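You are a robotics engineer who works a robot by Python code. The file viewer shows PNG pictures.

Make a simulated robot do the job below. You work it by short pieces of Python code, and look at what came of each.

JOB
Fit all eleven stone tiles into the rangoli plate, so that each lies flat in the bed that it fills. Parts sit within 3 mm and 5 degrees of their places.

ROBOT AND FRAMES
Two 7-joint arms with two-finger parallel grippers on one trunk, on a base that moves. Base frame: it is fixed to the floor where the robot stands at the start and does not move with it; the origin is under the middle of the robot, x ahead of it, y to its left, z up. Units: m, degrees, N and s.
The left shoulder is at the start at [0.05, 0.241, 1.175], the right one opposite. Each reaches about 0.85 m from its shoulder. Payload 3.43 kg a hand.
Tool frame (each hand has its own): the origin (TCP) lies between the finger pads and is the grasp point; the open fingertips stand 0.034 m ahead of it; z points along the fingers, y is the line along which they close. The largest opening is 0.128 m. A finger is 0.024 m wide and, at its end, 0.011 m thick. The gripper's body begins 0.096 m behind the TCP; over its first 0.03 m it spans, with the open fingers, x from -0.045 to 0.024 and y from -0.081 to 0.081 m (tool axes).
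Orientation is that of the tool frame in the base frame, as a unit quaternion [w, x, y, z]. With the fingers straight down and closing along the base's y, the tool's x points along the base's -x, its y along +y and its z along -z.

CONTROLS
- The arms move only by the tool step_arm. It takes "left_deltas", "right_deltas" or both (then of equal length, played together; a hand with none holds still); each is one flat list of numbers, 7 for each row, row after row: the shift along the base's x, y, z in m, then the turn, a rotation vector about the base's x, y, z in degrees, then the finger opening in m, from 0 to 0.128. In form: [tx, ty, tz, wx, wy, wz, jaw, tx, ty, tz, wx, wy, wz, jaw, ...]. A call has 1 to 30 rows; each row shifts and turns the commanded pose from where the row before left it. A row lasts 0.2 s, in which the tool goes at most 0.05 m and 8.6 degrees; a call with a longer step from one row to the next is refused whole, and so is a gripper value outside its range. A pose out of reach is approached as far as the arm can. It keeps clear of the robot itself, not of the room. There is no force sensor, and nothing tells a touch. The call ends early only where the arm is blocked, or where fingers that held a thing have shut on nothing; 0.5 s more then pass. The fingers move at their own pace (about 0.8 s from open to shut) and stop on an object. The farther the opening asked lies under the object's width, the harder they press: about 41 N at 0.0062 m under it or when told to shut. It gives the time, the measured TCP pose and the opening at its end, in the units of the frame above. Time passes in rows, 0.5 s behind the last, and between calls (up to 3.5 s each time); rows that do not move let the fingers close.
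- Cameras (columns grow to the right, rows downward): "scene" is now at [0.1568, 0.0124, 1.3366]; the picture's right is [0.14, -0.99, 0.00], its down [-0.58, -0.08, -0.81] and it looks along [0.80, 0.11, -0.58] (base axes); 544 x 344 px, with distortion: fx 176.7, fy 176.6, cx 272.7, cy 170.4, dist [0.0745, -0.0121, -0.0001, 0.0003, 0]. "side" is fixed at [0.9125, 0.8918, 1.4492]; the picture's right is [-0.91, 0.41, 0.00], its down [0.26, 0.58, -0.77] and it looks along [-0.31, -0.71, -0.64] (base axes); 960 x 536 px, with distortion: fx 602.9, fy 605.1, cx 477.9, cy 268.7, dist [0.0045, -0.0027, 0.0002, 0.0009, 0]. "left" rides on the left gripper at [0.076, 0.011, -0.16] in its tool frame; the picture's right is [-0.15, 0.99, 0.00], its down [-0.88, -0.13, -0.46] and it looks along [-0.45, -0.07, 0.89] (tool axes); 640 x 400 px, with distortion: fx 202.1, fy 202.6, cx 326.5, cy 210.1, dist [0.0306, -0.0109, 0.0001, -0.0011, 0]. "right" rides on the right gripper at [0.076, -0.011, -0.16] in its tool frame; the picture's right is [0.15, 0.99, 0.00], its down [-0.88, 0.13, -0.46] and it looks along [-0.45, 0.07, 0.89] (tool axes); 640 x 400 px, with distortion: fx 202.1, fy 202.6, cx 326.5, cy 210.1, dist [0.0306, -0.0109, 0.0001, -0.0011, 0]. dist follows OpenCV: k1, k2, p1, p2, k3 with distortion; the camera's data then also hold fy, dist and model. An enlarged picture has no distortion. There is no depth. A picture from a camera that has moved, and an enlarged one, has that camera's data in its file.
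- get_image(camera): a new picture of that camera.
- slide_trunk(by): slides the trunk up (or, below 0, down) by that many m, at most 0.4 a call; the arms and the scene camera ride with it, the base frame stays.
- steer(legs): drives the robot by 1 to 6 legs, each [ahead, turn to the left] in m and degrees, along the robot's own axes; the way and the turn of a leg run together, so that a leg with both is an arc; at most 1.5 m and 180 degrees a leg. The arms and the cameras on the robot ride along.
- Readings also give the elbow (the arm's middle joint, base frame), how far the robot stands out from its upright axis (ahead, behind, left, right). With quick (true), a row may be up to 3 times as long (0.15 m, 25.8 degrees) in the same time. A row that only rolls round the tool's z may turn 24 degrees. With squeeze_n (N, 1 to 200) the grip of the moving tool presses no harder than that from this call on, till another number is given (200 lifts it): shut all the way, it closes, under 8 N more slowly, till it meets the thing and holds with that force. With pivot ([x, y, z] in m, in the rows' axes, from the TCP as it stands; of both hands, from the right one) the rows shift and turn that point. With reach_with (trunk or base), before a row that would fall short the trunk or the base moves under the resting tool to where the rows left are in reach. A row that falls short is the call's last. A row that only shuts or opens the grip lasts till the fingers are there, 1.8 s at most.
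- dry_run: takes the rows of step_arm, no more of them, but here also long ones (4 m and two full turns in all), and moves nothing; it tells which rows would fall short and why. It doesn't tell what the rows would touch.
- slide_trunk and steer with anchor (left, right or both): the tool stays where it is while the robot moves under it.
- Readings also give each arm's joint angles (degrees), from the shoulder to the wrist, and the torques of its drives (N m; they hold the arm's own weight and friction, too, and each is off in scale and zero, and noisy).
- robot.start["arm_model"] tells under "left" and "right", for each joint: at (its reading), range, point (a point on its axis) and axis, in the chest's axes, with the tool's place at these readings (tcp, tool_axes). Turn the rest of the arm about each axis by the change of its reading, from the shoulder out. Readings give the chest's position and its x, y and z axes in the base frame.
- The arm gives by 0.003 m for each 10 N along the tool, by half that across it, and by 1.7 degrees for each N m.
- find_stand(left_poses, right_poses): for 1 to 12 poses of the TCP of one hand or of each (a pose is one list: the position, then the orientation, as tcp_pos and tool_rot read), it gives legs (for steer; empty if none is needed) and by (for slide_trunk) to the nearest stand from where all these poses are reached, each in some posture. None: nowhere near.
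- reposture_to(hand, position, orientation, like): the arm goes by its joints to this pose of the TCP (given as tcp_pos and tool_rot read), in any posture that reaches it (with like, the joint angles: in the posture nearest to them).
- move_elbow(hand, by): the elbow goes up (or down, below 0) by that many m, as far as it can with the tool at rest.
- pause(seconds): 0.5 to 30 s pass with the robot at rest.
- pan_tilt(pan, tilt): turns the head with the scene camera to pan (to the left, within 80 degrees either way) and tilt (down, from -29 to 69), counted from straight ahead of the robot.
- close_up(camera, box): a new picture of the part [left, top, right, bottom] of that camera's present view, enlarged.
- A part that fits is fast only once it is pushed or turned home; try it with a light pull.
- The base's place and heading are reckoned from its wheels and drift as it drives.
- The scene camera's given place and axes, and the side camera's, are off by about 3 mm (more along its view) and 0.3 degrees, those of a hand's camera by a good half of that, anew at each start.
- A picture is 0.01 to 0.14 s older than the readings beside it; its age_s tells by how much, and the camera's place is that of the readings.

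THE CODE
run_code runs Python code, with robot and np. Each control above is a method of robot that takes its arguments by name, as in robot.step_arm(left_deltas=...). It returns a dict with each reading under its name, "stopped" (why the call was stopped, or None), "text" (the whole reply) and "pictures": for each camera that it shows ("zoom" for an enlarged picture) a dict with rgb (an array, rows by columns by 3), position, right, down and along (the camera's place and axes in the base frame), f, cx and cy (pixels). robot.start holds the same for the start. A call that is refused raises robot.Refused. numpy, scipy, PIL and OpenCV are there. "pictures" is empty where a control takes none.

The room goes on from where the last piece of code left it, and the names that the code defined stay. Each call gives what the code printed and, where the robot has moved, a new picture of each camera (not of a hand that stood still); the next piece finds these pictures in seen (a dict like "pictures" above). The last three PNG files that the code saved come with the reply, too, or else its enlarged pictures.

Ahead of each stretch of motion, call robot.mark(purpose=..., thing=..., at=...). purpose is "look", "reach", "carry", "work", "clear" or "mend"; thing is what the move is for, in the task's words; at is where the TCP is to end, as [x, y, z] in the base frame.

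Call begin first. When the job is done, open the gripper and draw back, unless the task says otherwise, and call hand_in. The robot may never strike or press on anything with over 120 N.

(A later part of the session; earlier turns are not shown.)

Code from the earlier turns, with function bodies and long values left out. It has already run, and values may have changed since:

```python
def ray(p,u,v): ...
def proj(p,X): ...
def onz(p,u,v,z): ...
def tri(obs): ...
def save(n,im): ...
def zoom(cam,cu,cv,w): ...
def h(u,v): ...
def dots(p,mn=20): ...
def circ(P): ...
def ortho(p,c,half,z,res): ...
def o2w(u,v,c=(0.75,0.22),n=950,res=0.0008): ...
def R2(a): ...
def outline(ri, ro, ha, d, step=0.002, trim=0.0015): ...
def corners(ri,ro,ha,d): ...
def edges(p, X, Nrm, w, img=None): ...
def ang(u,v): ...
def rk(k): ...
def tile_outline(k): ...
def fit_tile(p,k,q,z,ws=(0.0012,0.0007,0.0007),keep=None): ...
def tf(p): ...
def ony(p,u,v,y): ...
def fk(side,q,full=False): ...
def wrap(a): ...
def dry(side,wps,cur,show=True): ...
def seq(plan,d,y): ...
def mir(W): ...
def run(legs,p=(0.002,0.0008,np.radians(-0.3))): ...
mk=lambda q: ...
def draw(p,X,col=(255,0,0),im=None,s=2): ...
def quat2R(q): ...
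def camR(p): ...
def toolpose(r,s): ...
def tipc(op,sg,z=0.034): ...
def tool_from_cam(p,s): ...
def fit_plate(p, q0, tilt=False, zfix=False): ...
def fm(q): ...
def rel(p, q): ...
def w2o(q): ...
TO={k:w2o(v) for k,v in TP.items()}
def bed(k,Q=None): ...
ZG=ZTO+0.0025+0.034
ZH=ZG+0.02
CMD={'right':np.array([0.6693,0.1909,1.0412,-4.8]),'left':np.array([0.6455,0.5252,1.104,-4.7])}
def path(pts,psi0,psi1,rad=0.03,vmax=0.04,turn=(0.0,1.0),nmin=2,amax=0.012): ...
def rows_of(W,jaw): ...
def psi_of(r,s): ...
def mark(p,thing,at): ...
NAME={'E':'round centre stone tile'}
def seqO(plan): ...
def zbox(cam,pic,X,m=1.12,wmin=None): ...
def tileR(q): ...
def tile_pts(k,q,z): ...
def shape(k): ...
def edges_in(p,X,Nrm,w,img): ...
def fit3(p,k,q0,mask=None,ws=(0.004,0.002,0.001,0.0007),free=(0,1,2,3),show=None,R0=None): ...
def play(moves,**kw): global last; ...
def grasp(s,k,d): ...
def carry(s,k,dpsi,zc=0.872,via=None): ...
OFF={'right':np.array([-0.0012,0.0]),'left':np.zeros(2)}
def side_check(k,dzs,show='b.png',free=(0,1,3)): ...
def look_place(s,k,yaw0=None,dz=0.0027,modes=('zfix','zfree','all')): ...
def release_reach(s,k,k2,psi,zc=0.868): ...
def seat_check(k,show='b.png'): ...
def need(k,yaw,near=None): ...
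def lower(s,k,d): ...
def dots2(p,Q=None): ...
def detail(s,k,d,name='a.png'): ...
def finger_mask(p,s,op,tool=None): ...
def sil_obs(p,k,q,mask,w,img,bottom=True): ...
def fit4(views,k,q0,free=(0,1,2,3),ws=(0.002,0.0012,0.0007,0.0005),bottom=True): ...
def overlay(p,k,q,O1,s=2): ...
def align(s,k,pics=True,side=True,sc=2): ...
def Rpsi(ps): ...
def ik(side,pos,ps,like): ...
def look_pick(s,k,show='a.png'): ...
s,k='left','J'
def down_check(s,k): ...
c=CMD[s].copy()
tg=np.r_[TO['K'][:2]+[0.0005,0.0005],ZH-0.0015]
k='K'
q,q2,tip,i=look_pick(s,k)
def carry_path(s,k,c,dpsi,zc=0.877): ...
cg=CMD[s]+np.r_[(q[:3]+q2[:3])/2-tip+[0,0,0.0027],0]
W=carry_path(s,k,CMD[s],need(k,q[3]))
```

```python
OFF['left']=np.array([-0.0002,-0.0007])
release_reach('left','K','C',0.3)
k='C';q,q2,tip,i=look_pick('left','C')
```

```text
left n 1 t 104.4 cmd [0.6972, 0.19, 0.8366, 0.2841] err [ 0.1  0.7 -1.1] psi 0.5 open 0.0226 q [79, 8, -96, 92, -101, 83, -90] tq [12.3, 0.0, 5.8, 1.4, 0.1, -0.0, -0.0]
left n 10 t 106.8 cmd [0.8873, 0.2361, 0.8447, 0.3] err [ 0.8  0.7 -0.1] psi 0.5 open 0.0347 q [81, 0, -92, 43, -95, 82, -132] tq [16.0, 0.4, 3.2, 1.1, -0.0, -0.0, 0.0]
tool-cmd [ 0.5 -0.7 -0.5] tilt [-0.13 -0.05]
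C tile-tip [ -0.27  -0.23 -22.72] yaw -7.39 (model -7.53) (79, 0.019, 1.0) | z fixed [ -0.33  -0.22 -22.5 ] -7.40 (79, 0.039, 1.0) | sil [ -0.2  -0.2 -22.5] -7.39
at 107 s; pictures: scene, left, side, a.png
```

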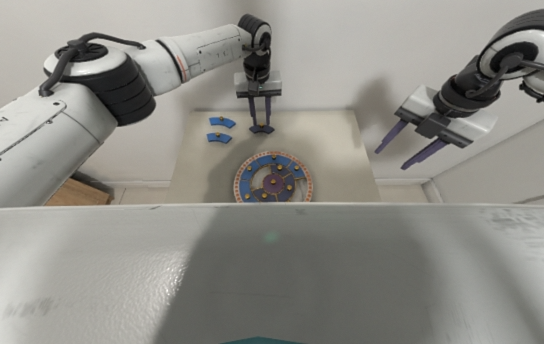

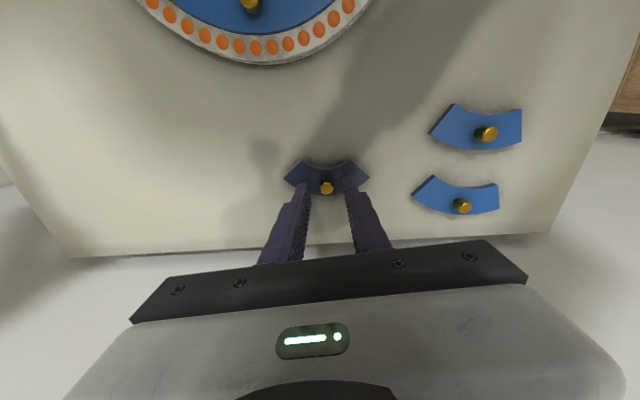

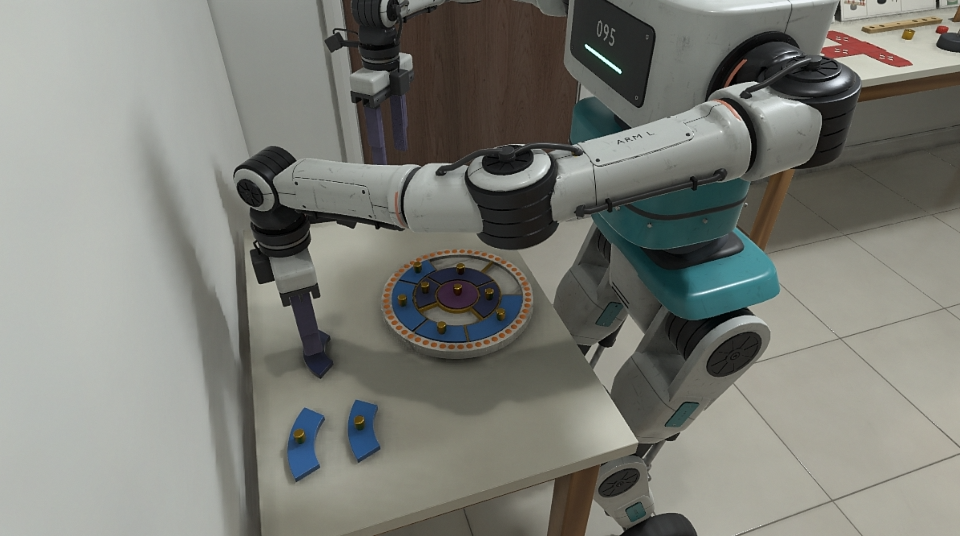

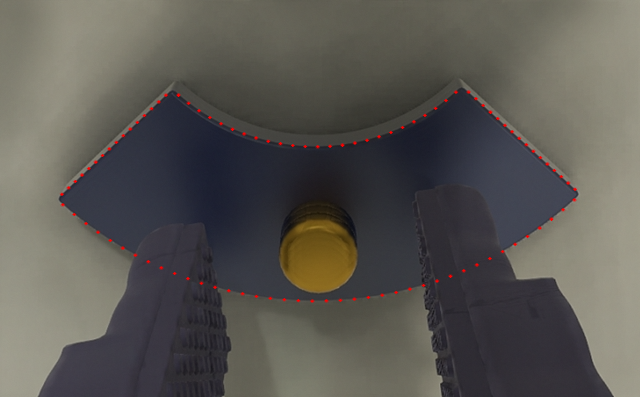

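```python
seat_check('K',None)
grasp(s,k,(q[:3]+q2[:3])/2-tip)
carry(s,k,need(k,(q[3]+q2[3])/2),zc=0.877)
res=align(s,k)
```

```text
seat K tile-bed [-0.29 -0.61] yaw -0.15 (92, 0.092, 0.88)
left n 5 t 108.8 cmd [0.887, 0.2359, 0.8248, 0.3] err [ 2.   0.4 -0.9] psi 0.5 open 0.0126 q [79, -1, -92, 39, -96, 80, -133] tq [15.8, -0.6, 3.3, 0.7, 0.1, 0.1, -0.0]
left n 12 t 111.6 cmd [0.6807, 0.2576, 0.8488, 62.8464] err [-0.3  0.4 -1.2] psi 62.7 open 0.0126 q [78, 21, -94, 106, -103, 85, -26] tq [11.8, 0.0, 5.8, 1.4, 0.0, -0.0, -0.0]
plate [653.02, 214.27, 797.96, 1.15, 0.01, 0.1] 35 0.05 tool-cmd [ 1.4 -0.5 -0.6]
  hand [  0.82   0.11 -11.99  -0.18] ([76], 0.094, 1.0, 'knob -0.10 bottom -0.09') in tool [0.6 0.1 2.5] tilt [0. 0.]
  handz [  1.09   0.3  -12.66  -0.3 ] ([69], 0.07, 0.97, 'knob -0.09 bottom 0.00') in tool [0.8 0.2 1.8] tilt [0. 0.]
  both [  0.97   0.93 -13.61   0.29] ([80, 68], 0.067, 0.95, 'knob -0.07 bottom 0.01') in tool [ 1.3 -0.2  0.9] tilt [0. 0.]
  6dof [  0.63   1.05 -13.67   0.77] ([70, 72], 0.081, 0.86, 'knob -0.03 bottom 0.00') in tool [ 1.3 -0.6  0.8] tilt [ 0.6 -0.1]
at 112 s; pictures: scene, left, side, b.png, a.png
```

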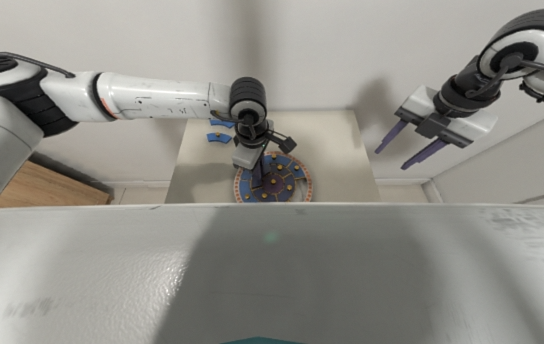

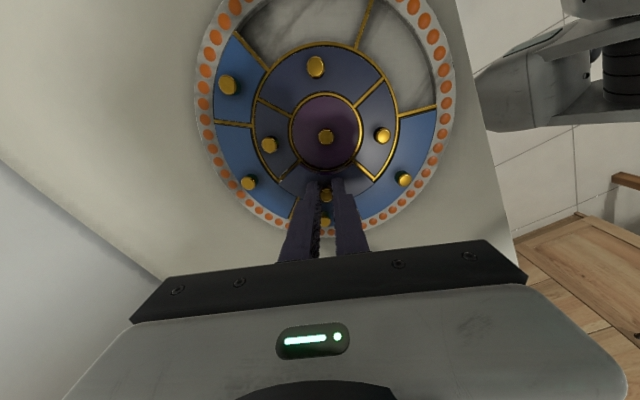

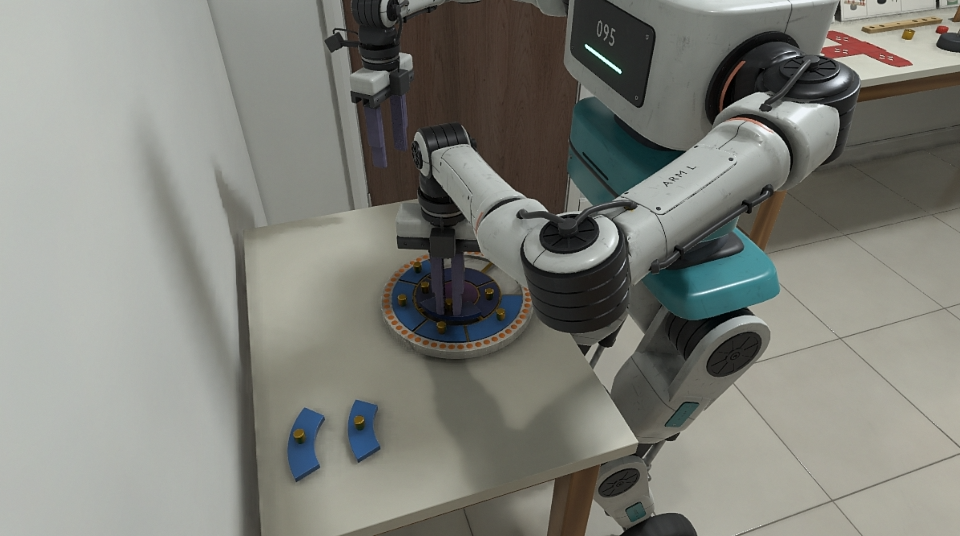

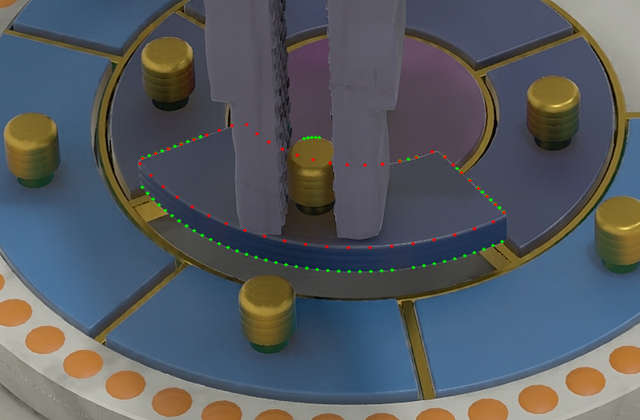

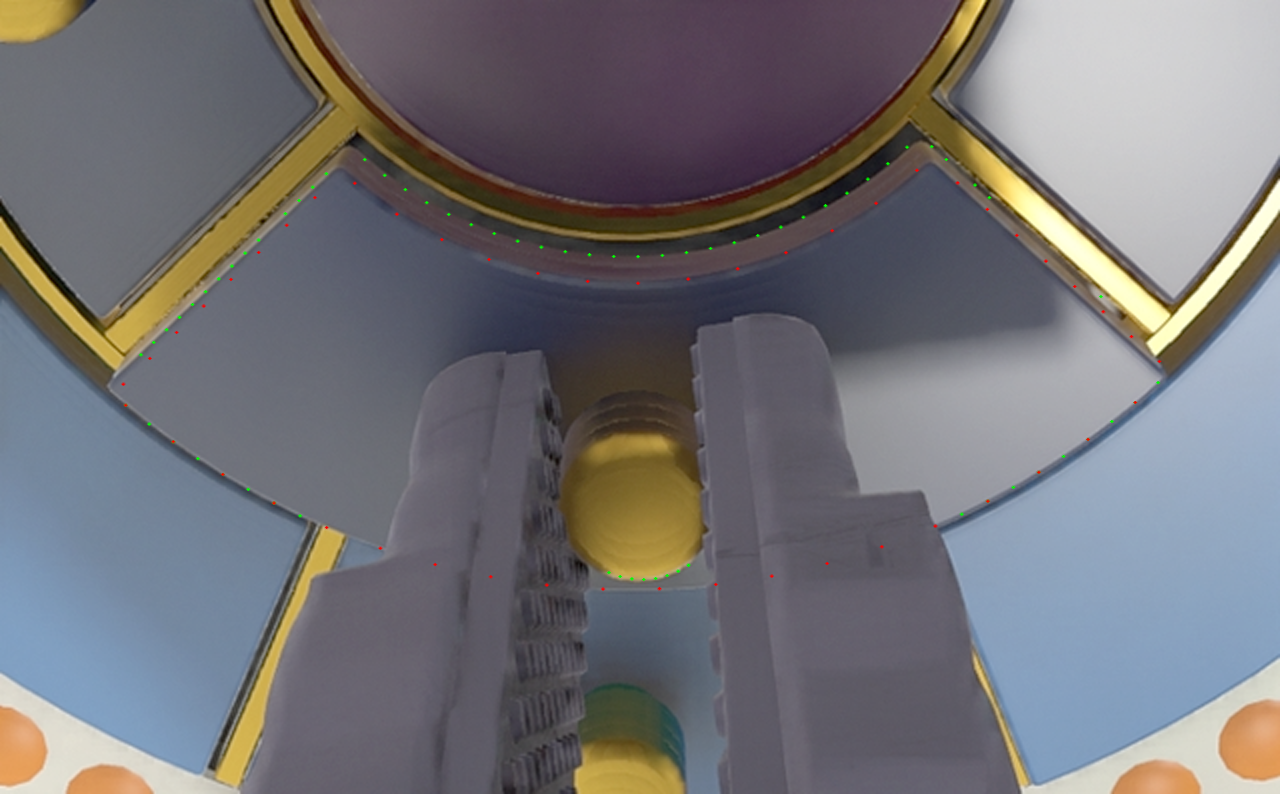

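```python
lower(s,k,[0.00085,0.0008,-0.0134,0.2])
down_check(s,k)
```

```text
left n 6 t 113.0 cmd [0.6815, 0.2584, 0.8354, 63.0464] err [-0.1  0.9  0.6] psi 63.2 open 0.0126 q [77, 21, -95, 106, -104, 84, -26] tq [12.2, 0.1, 5.7, 1.0, -0.2, 0.2, 0.0]
plate [651.64, 214.28, 797.06, 1.27, 0.09, 0.05] 35 tip - seated tile top [0.89 1.69 1.58]
at 113 s; pictures: scene, left, side, a.png
```

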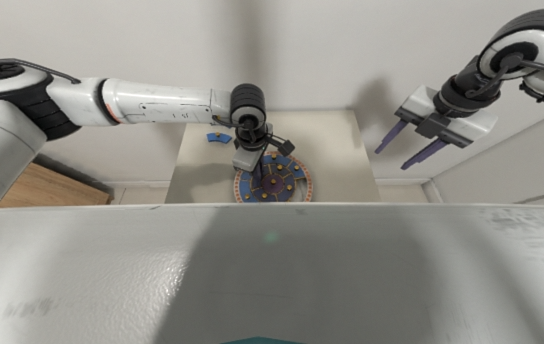

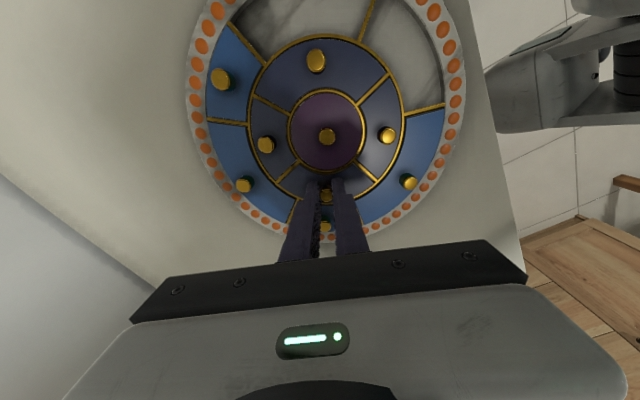

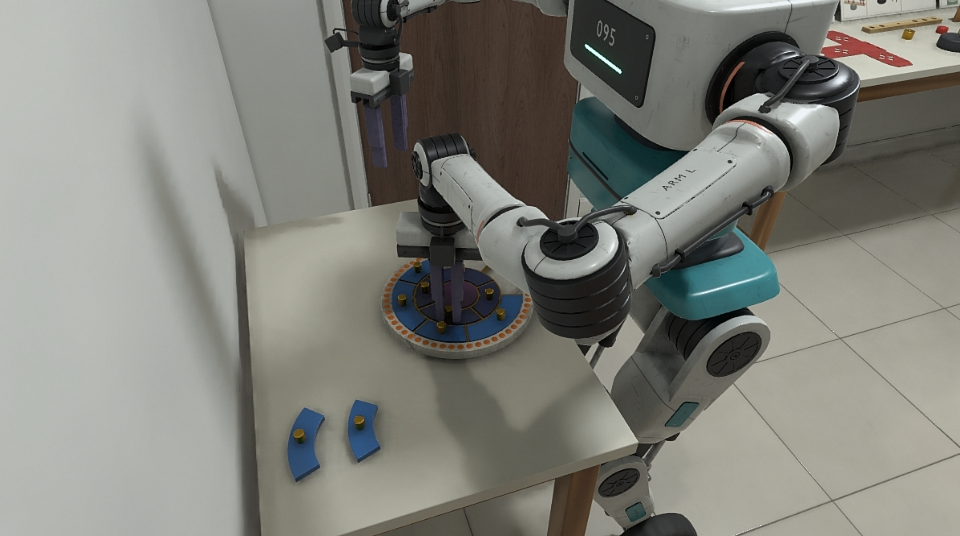

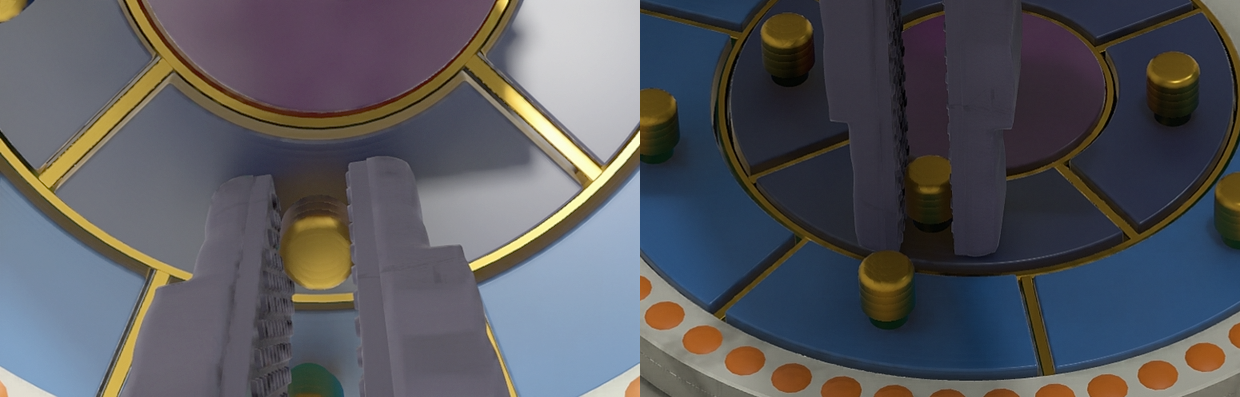

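```python
print(dry(s,seqO([('B',105),('A',8)]),CMD[s])['text'])
release_reach('left','C','B',105)
k='B';q,q2,tip,i=look_pick('left','B')
seat_check('C','b.png')
```

```text
every row is in reach
left n 1 t 113.8 cmd [0.6815, 0.2584, 0.8354, 63.0464] err [-0.   1.   0.6] psi 63.2 open 0.0214 q [77, 21, -95, 106, -104, 84, -26] tq [12.3, -0.1, 5.6, 1.6, 0.1, 0.0, 0.0]
left n 12 t 116.5 cmd [0.8568, 0.3934, 0.8447, 105.0] err [-1.1  1.  -1. ] psi 104.8 open 0.0336 q [78, 32, -89, 77, -99, 83, -25] tq [14.5, 0.6, 5.5, 1.3, -0.1, -0.1, -0.0]
tool-cmd [-1.   1.6 -0.2] tilt [ 0.13 -0.13]
B tile-tip [  1.56  -0.84 -21.76] yaw -12.50 (model -12.90) (75, 0.019, 0.96) | z fixed [  1.45  -0.62 -22.5 ] -12.35 (75, 0.109, 0.96) | sil [  1.5  -0.3 -22.5] -12.29
seat C tile-bed [0.32 0.42] yaw 0.34 (86, 0.15, 0.73)
at 117 s; pictures: scene, left, side, a.png, b.png
```

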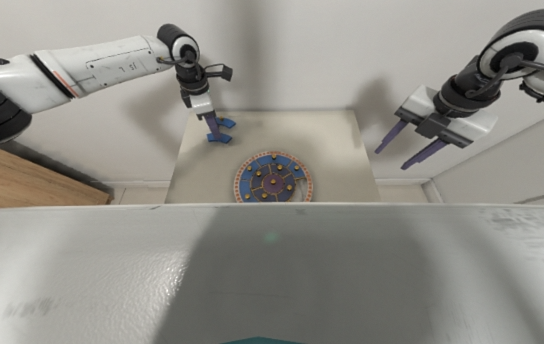

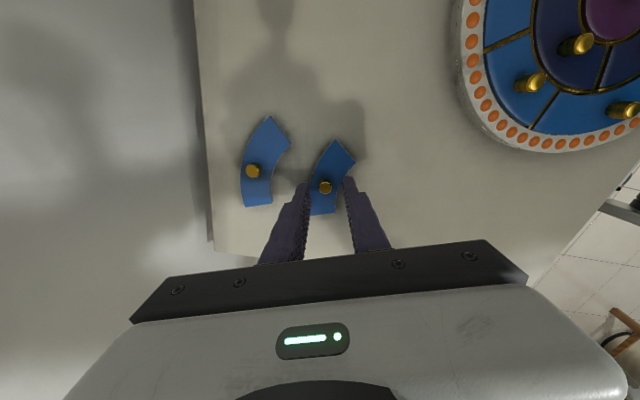

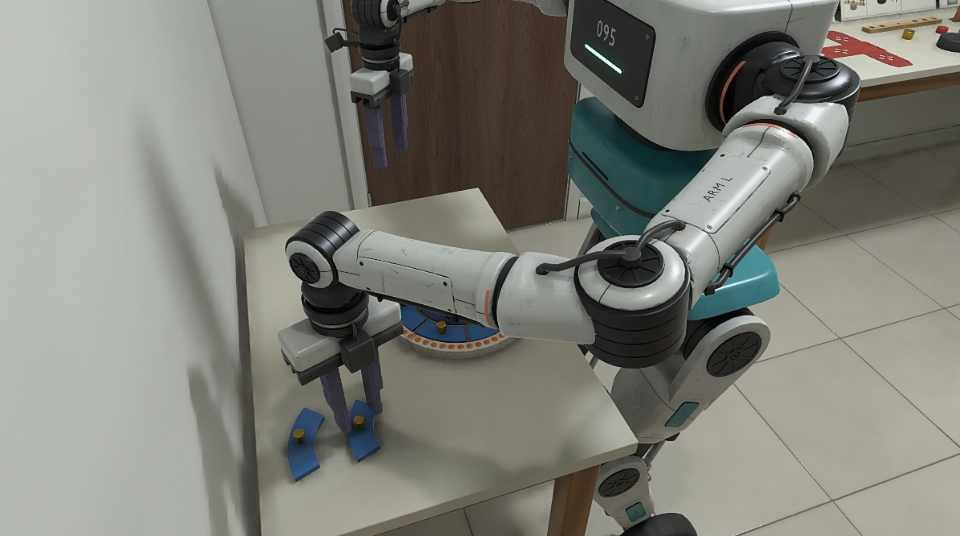

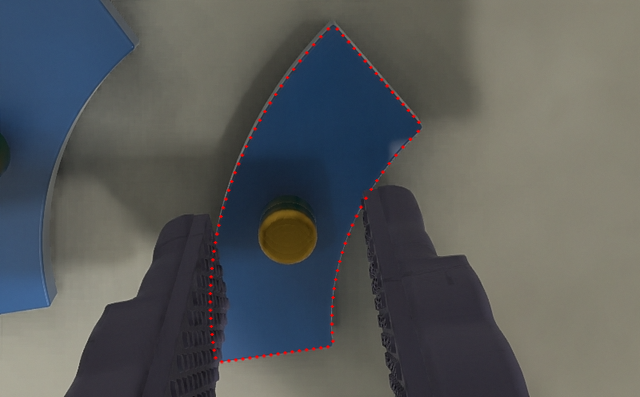

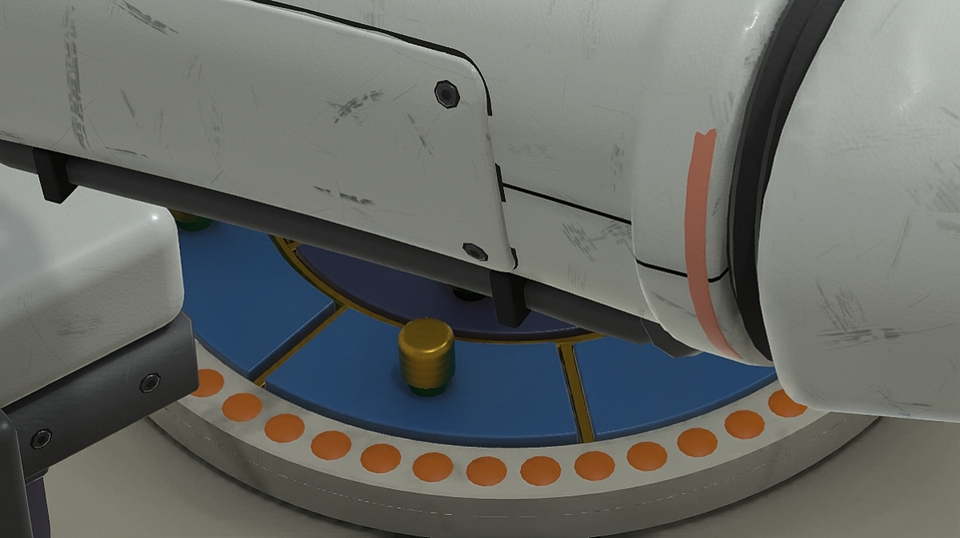

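```python
cg=CMD[s]+np.r_[(q[:3]+q2[:3])/2-tip+[0,0,0.0027],0];b=bed(k)[:2]
Wt=path([cg[:3],[*cg[:2],0.877],[*b,0.877],[*b,cg[2]+0.024]],cg[3],cg[3]+need(k,q[3]),rad=0.025,turn=(0.12,0.9))
t=robot.dry_run(left_deltas=rows_of(np.vstack([CMD[s],Wt]),0.03))['text'];print(len(Wt),t)
assert 'every row' in t
grasp(s,k,q[:3]-tip)
carry(s,k,need(k,(q[3]+q2[3])/2),zc=0.877)
res=align(s,k)
```

```text
29 every row is in reach
left n 5 t 118.2 cmd [0.8583, 0.3925, 0.8256, 105.0] err [0.5 0.5 1.5] psi 104.7 open 0.013 q [77, 31, -89, 75, -100, 81, -26] tq [14.7, 0.8, 5.5, 1.1, 0.1, 0.0, 0.0]
left n 28 t 124.1 cmd [0.5639, 0.2064, 0.8496, -56.872] err [-0.  -0.5 -0.4] psi -56.9 open 0.013 q [81, 7, -101, 117, -103, 84, -121] tq [10.1, -0.4, 5.6, 1.3, 0.0, 0.1, 0.0]
plate [651.3, 214.76, 797.33, 1.19, 0.09, 0.13] 29 0.04 tool-cmd [ 0.7 -1.4 -0.6]
  hand [ -0.75   1.66 -13.26   0.45] ([57], 0.058, 0.96, 'knob 0.04 bottom 0.05') in tool [-1.  -0.2  2.5] tilt [0. 0.]
  handz [ -0.86   1.84 -12.49   0.48] ([56], 0.057, 0.98, 'knob -0.11 bottom -0.01') in tool [-1.2 -0.2  3.3] tilt [0. 0.]
  both [ -1.1    1.96 -11.96   0.22] ([57, 65], 0.107, 0.97, 'knob -0.10 bottom -0.05') in tool [-1.4 -0.1  3.8] tilt [0. 0.]
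  6dof [ -1.14   1.94 -12.08   0.4 ] ([57, 66], 0.098, 0.98, 'knob 0.00 bottom -0.05') in tool [-1.4 -0.   3.7] tilt [-0.1  0.9]
at 124 s; pictures: scene, left, side, b.png, a.png
```

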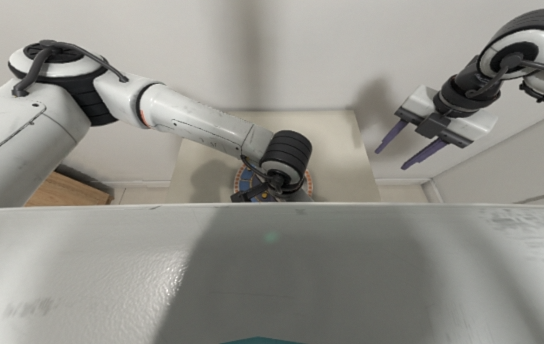

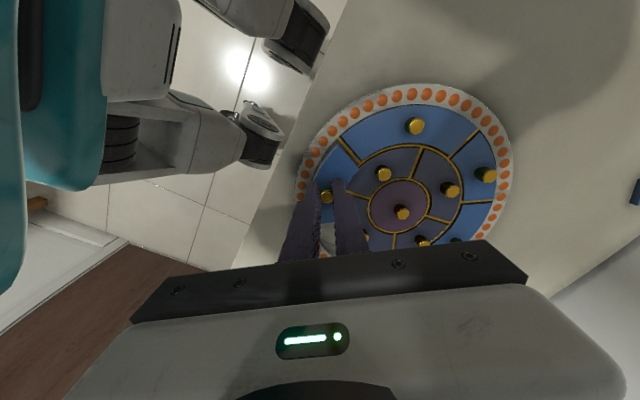

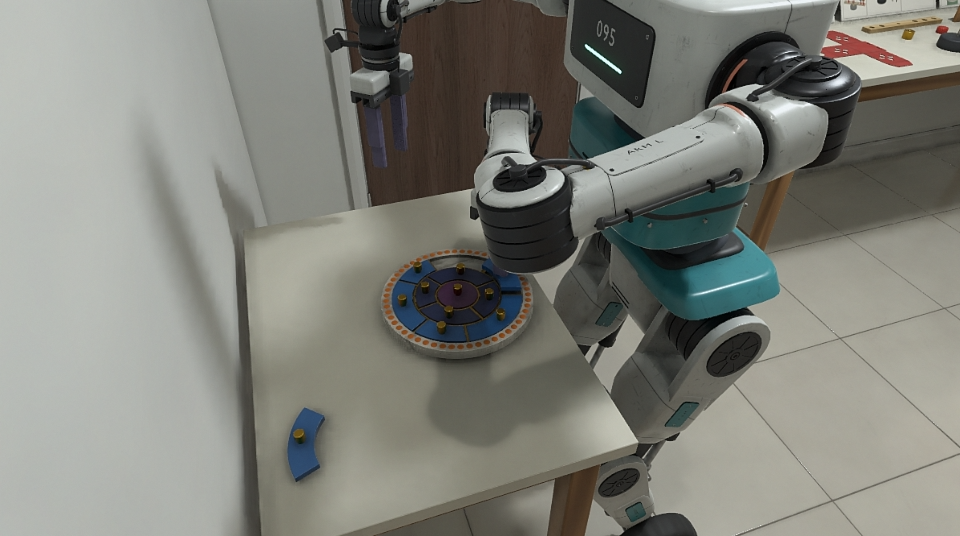

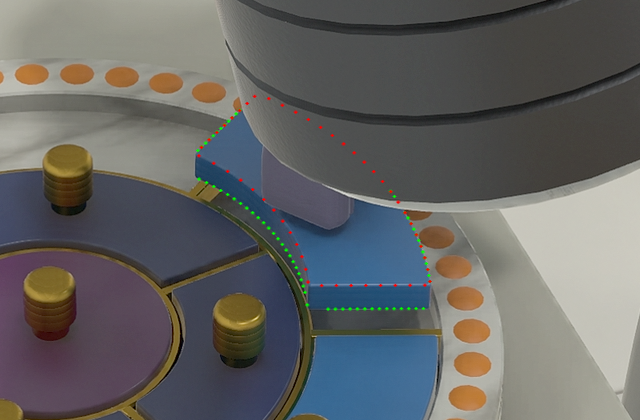

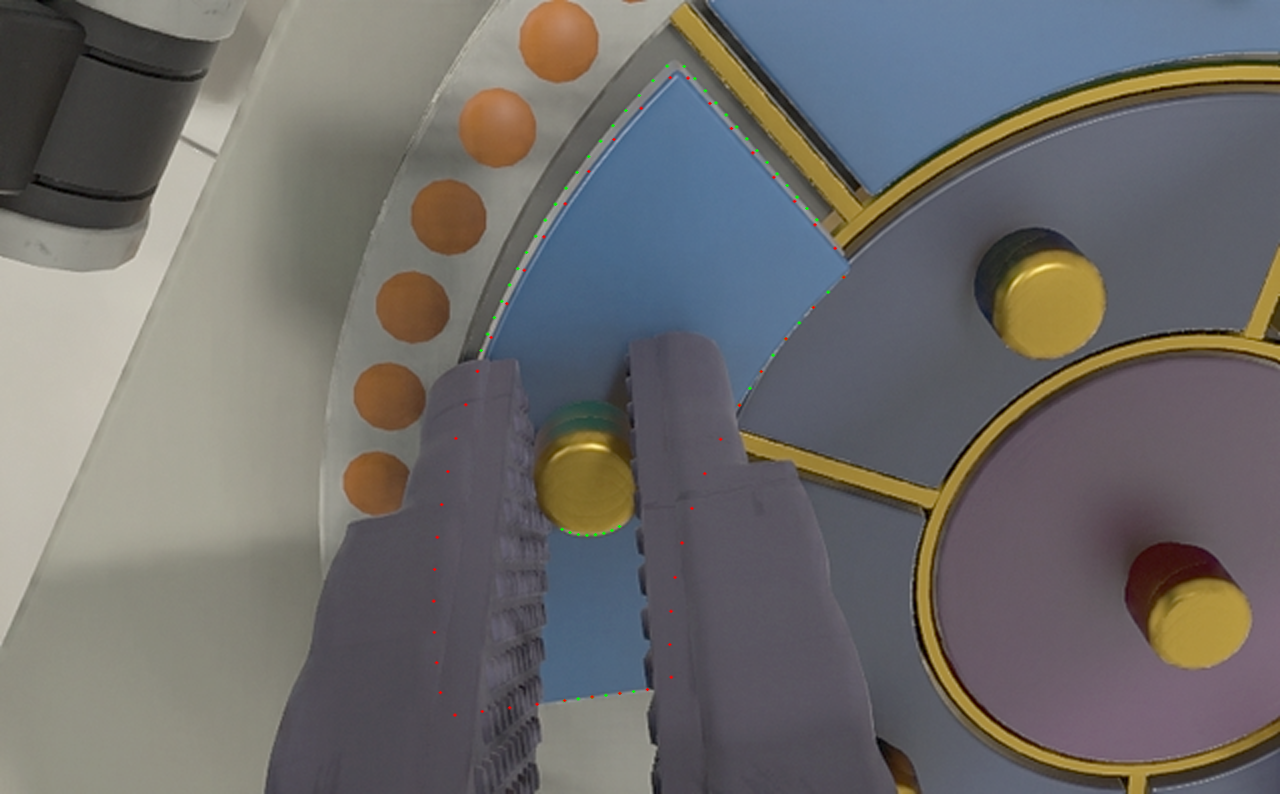

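```python
lower(s,k,[-0.0011,0.0018,-0.0123,0.35])
down_check(s,k)
```

```text
left n 6 t 125.6 cmd [0.5628, 0.2082, 0.8373, -56.522] err [ 0.7 -0.5  0.9] psi -56.9 open 0.013 q [80, 7, -102, 117, -105, 83, -121] tq [10.3, 0.4, 5.6, 1.0, -0.2, 0.1, -0.1]
plate [651.25, 213.65, 797.43, 1.19, 0.03, 0.15] 28 tip - seated tile top [-0.34  1.46  4.29]
at 126 s; pictures: scene, left, side, a.png
```

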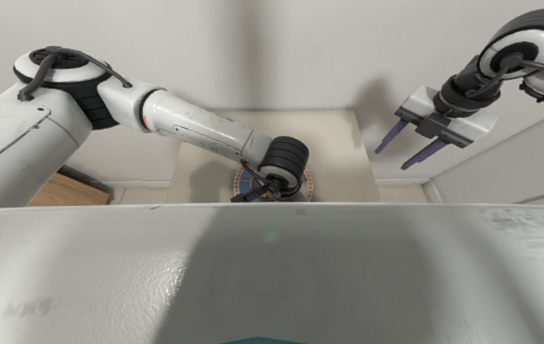

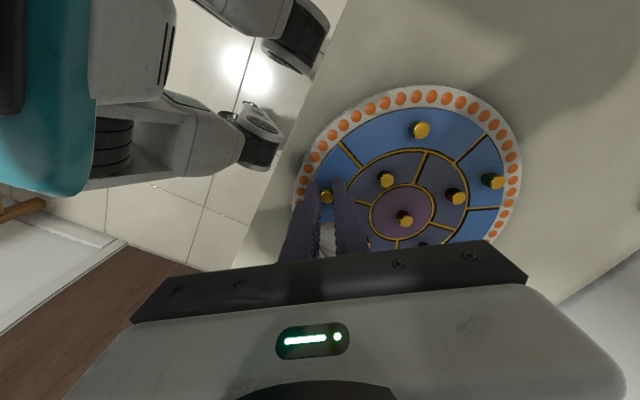

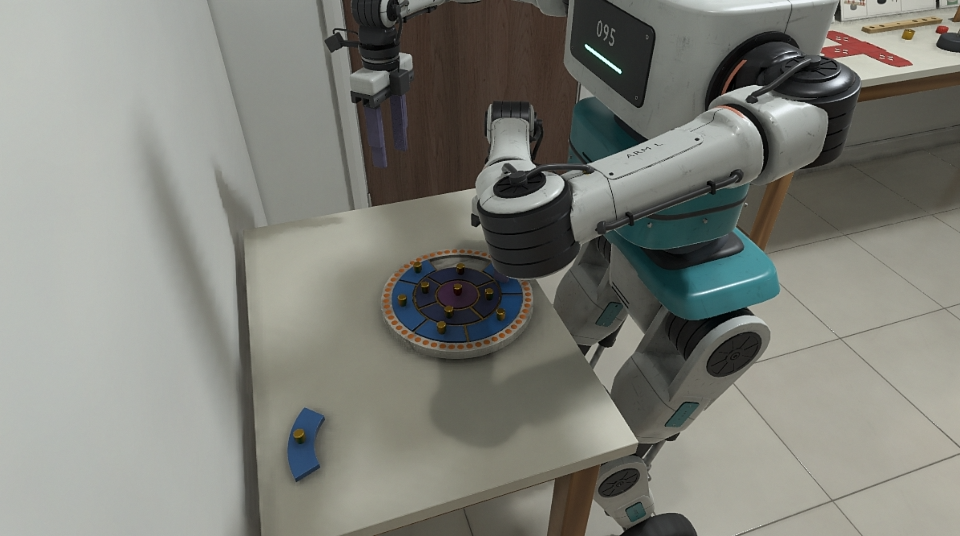

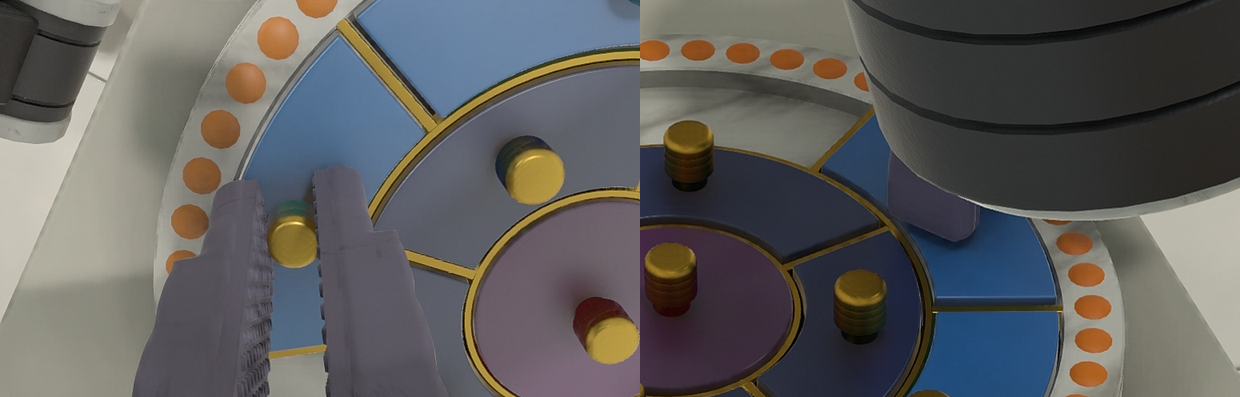

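```python
print(dry(s,seqO([('A',10)]),CMD[s])['text'])
release_reach('left','B','A',10,zc=0.872)
k='A';q,q2,tip,i=look_pick('left','A')
seat_check('B',None)
cg=CMD[s]+np.r_[(q[:3]+q2[:3])/2-tip+[0,0,0.0027],0];b=bed(k)[:2]
for tn in((0.12,0.9),(0.3,0.9),(0.4,0.92)):
    Wt=path([cg[:3],[*cg[:2],0.877],[*b,0.877],[*b,cg[2]+0.024]],cg[3],cg[3]+need(k,q[3]),rad=0.025,turn=tn)
    print(tn,len(Wt),robot.dry_run(left_deltas=rows_of(np.vstack([CMD[s],Wt,Wt[-1]-[0,0,0.013,2]]),0.03))['text'])
```

```text
every row is in reach
left n 1 t 126.3 cmd [0.5628, 0.2082, 0.8373, -56.522] err [1.2 1.1 0.5] psi -56.9 open 0.0215 q [80, 8, -102, 117, -105, 82, -121] tq [9.9, -0.7, 5.2, 1.7, 0.0, 0.0, -0.0]
left n 20 t 130.8 cmd [0.9316, 0.3839, 0.8447, 10.0] err [-1.  -0.9  0.7] psi 9.6 open 0.0336 q [82, 17, -92, 46, -92, 81, -136] tq [16.3, 1.1, 3.6, 0.4, -0.1, -0.1, 0.0]
tool-cmd [-0.3  0.2  0.4] tilt [ 0.04 -0.16]
A tile-tip [  1.01   1.21 -22.19] yaw -16.32 (model -16.44) (79, 0.069, 0.77) | z fixed [  1.04   1.21 -22.5 ] -16.25 (80, 0.061, 0.82) | sil [  1.2    1.32 -22.5 ] -16.19
seat B tile-bed [-0.15 -0.17] yaw -1.46 (89, 0.231, 0.66)
(0.12, 0.9) 21 every row is in reach
(0.3, 0.9) 23 every row is in reach
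(0.4, 0.92) 26 every row is in reach
at 131 s; pictures: scene, left, side, a.png
```

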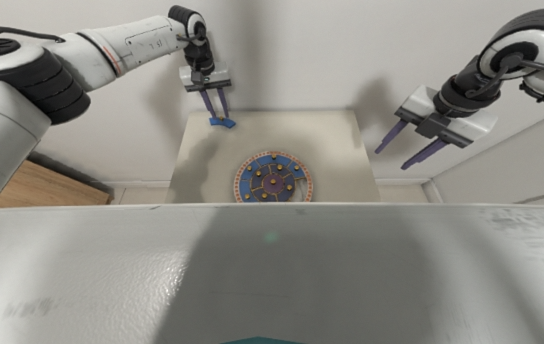

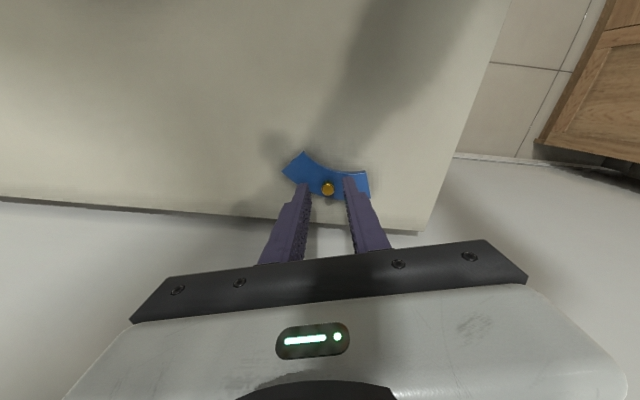

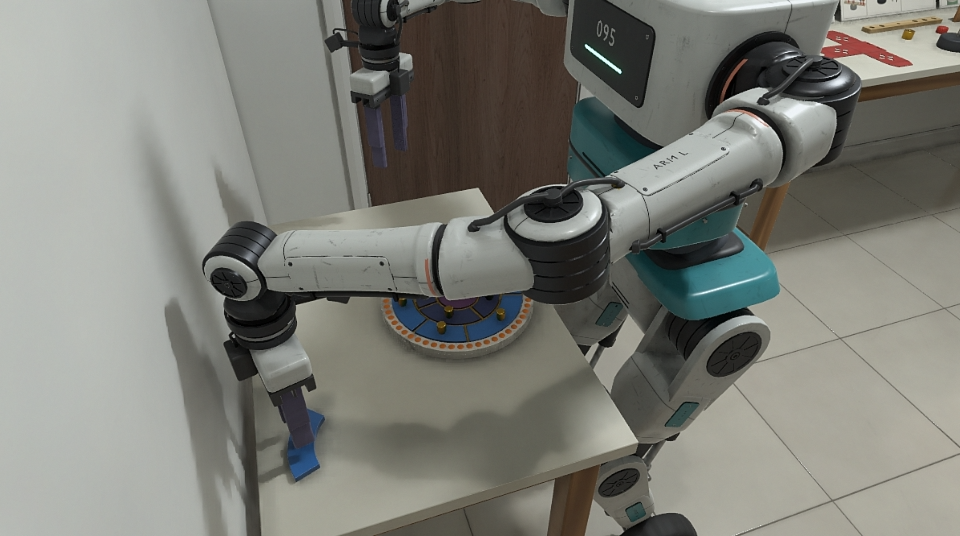

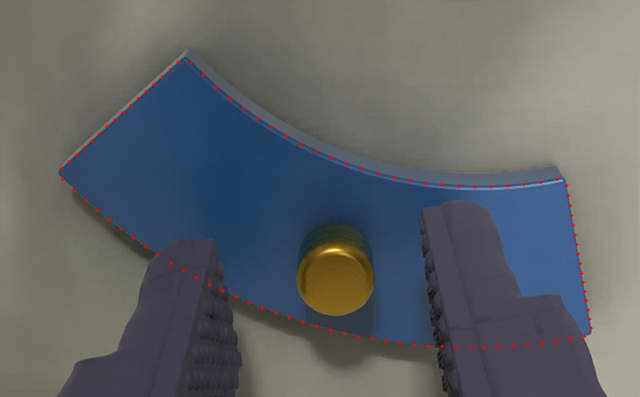

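```python
grasp(s,k,(q[:3]+q2[:3])/2-tip+[0,0,0.0005])
c=CMD[s];b=bed(k)[:2]+[-0.0003,0]
W=path([c[:3],[*c[:2],0.877],[*b,0.877],[*b,c[2]+0.024]],c[3],c[3]+need(k,q[3]),rad=0.025,turn=(0.25,0.88))
mark('carry',NAME[k],[*b,c[2]+0.012])
play({s:(W,0.0)})
res=align(s,k)
```

```text
left n 5 t 132.4 cmd [0.9326, 0.3851, 0.8256, 10.0] err [ 0.9 -0.2 -2.3] psi 9.6 open 0.0126 q [80, 16, -93, 43, -93, 79, -138] tq [16.6, 0.1, 3.9, 0.5, 0.1, 0.0, 0.0]
left n 21 t 136.9 cmd [0.615, 0.136, 0.8496, -87.9795] err [1.5 1.4 0.9] psi -88.2 open 0.0125 q [83, -3, -100, 96, -98, 81, -163] tq [11.4, -0.0, 6.1, 1.0, -0.0, 0.0, -0.0]
plate [651.19, 213.61, 798.36, 1.25, 0.03, -0.06] 30 0.04 tool-cmd [ 1.6 -1.4  0.7]
  hand [ -1.23  -1.41 -13.7    0.18] ([81], 0.066, 0.93, 'knob -0.04 bottom -0.06') in tool [ 0.7 -0.1  2.5] tilt [0. 0.]
  handz [ -1.21  -1.53 -14.     0.19] ([81], 0.05, 0.95, 'knob -0.06 bottom -0.01') in tool [ 0.8 -0.1  2.2] tilt [0. 0.]
  both [ -1.18  -1.5  -13.83   0.22] ([80, 70], 0.084, 0.92, 'knob -0.04 bottom 0.04') in tool [ 0.8 -0.1  2.4] tilt [0. 0.]
  6dof [ -1.07  -1.53 -13.84  -0.05] ([75, 75], 0.074, 0.97, 'knob 0.09 bottom 0.02') in tool [ 0.8 -0.2  2.4] tilt [ 0.3 -0.6]
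at 137 s; pictures: scene, left, side, b.png, a.png
```

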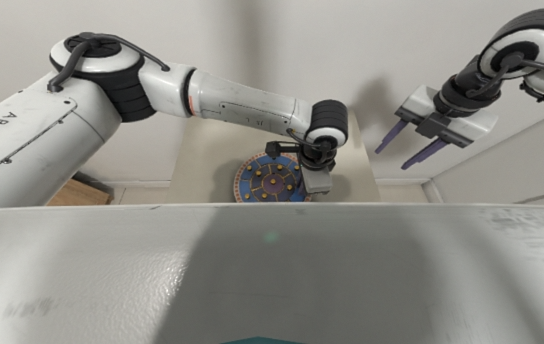

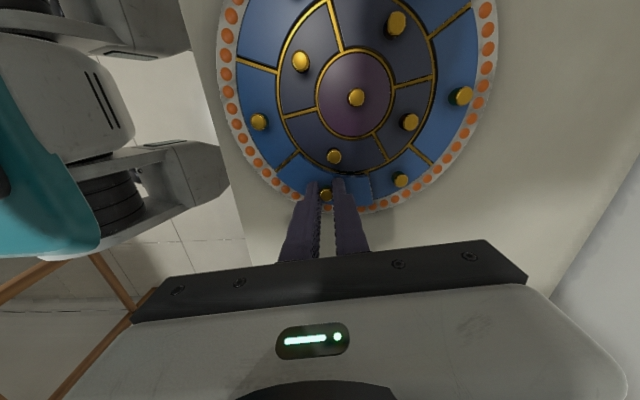

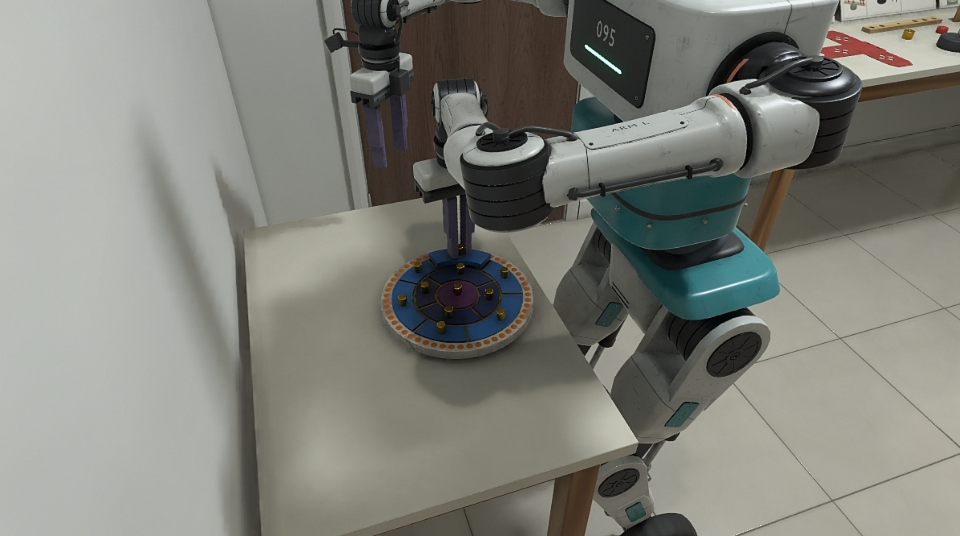

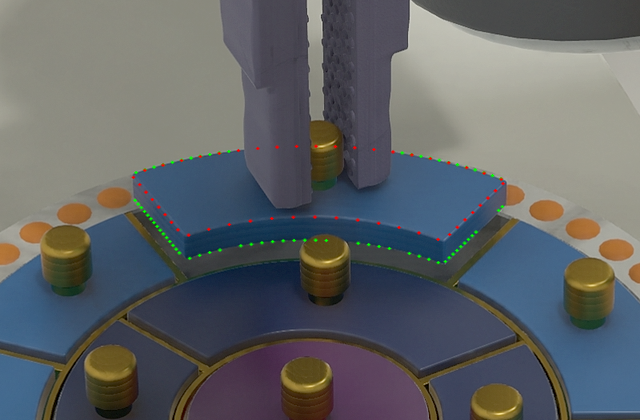

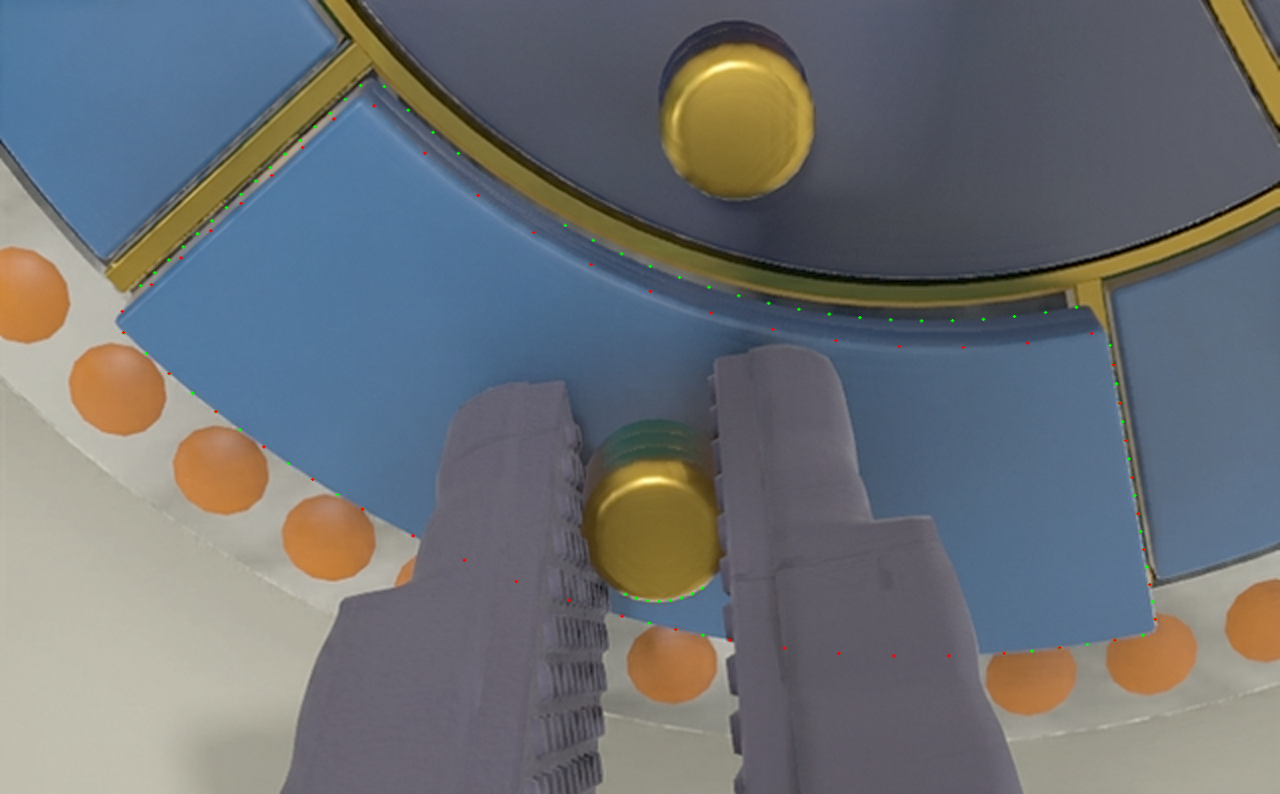

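```python
lower(s,k,[-0.00125,-0.0015,-0.0138,0.15])
down_check(s,k)
c=CMD[s].copy();e=[0.70,0.40,0.99]
WR=path([c[:3],[*c[:2],0.89],e],c[3],-45,rad=0.03,turn=(0.2,0.95))
print(len(WR),robot.dry_run(left_deltas=rows_of(WR,0.03))['text'])
```

```text
left n 6 t 138.3 cmd [0.6137, 0.1344, 0.8358, -87.8295] err [ 0.9 -0.1  0.8] psi -88.2 open 0.0125 q [82, -3, -101, 96, -100, 80, -163] tq [10.2, -0.3, 5.0, 0.9, 0.1, -0.0, -0.0]
plate [650.89, 213.5, 798.57, 1.19, 0.07, -0.07] 30 tip - seated tile top [-0.57 -0.67  3.22]
16 every row is in reach
at 138 s; pictures: scene, left, side, a.png
```

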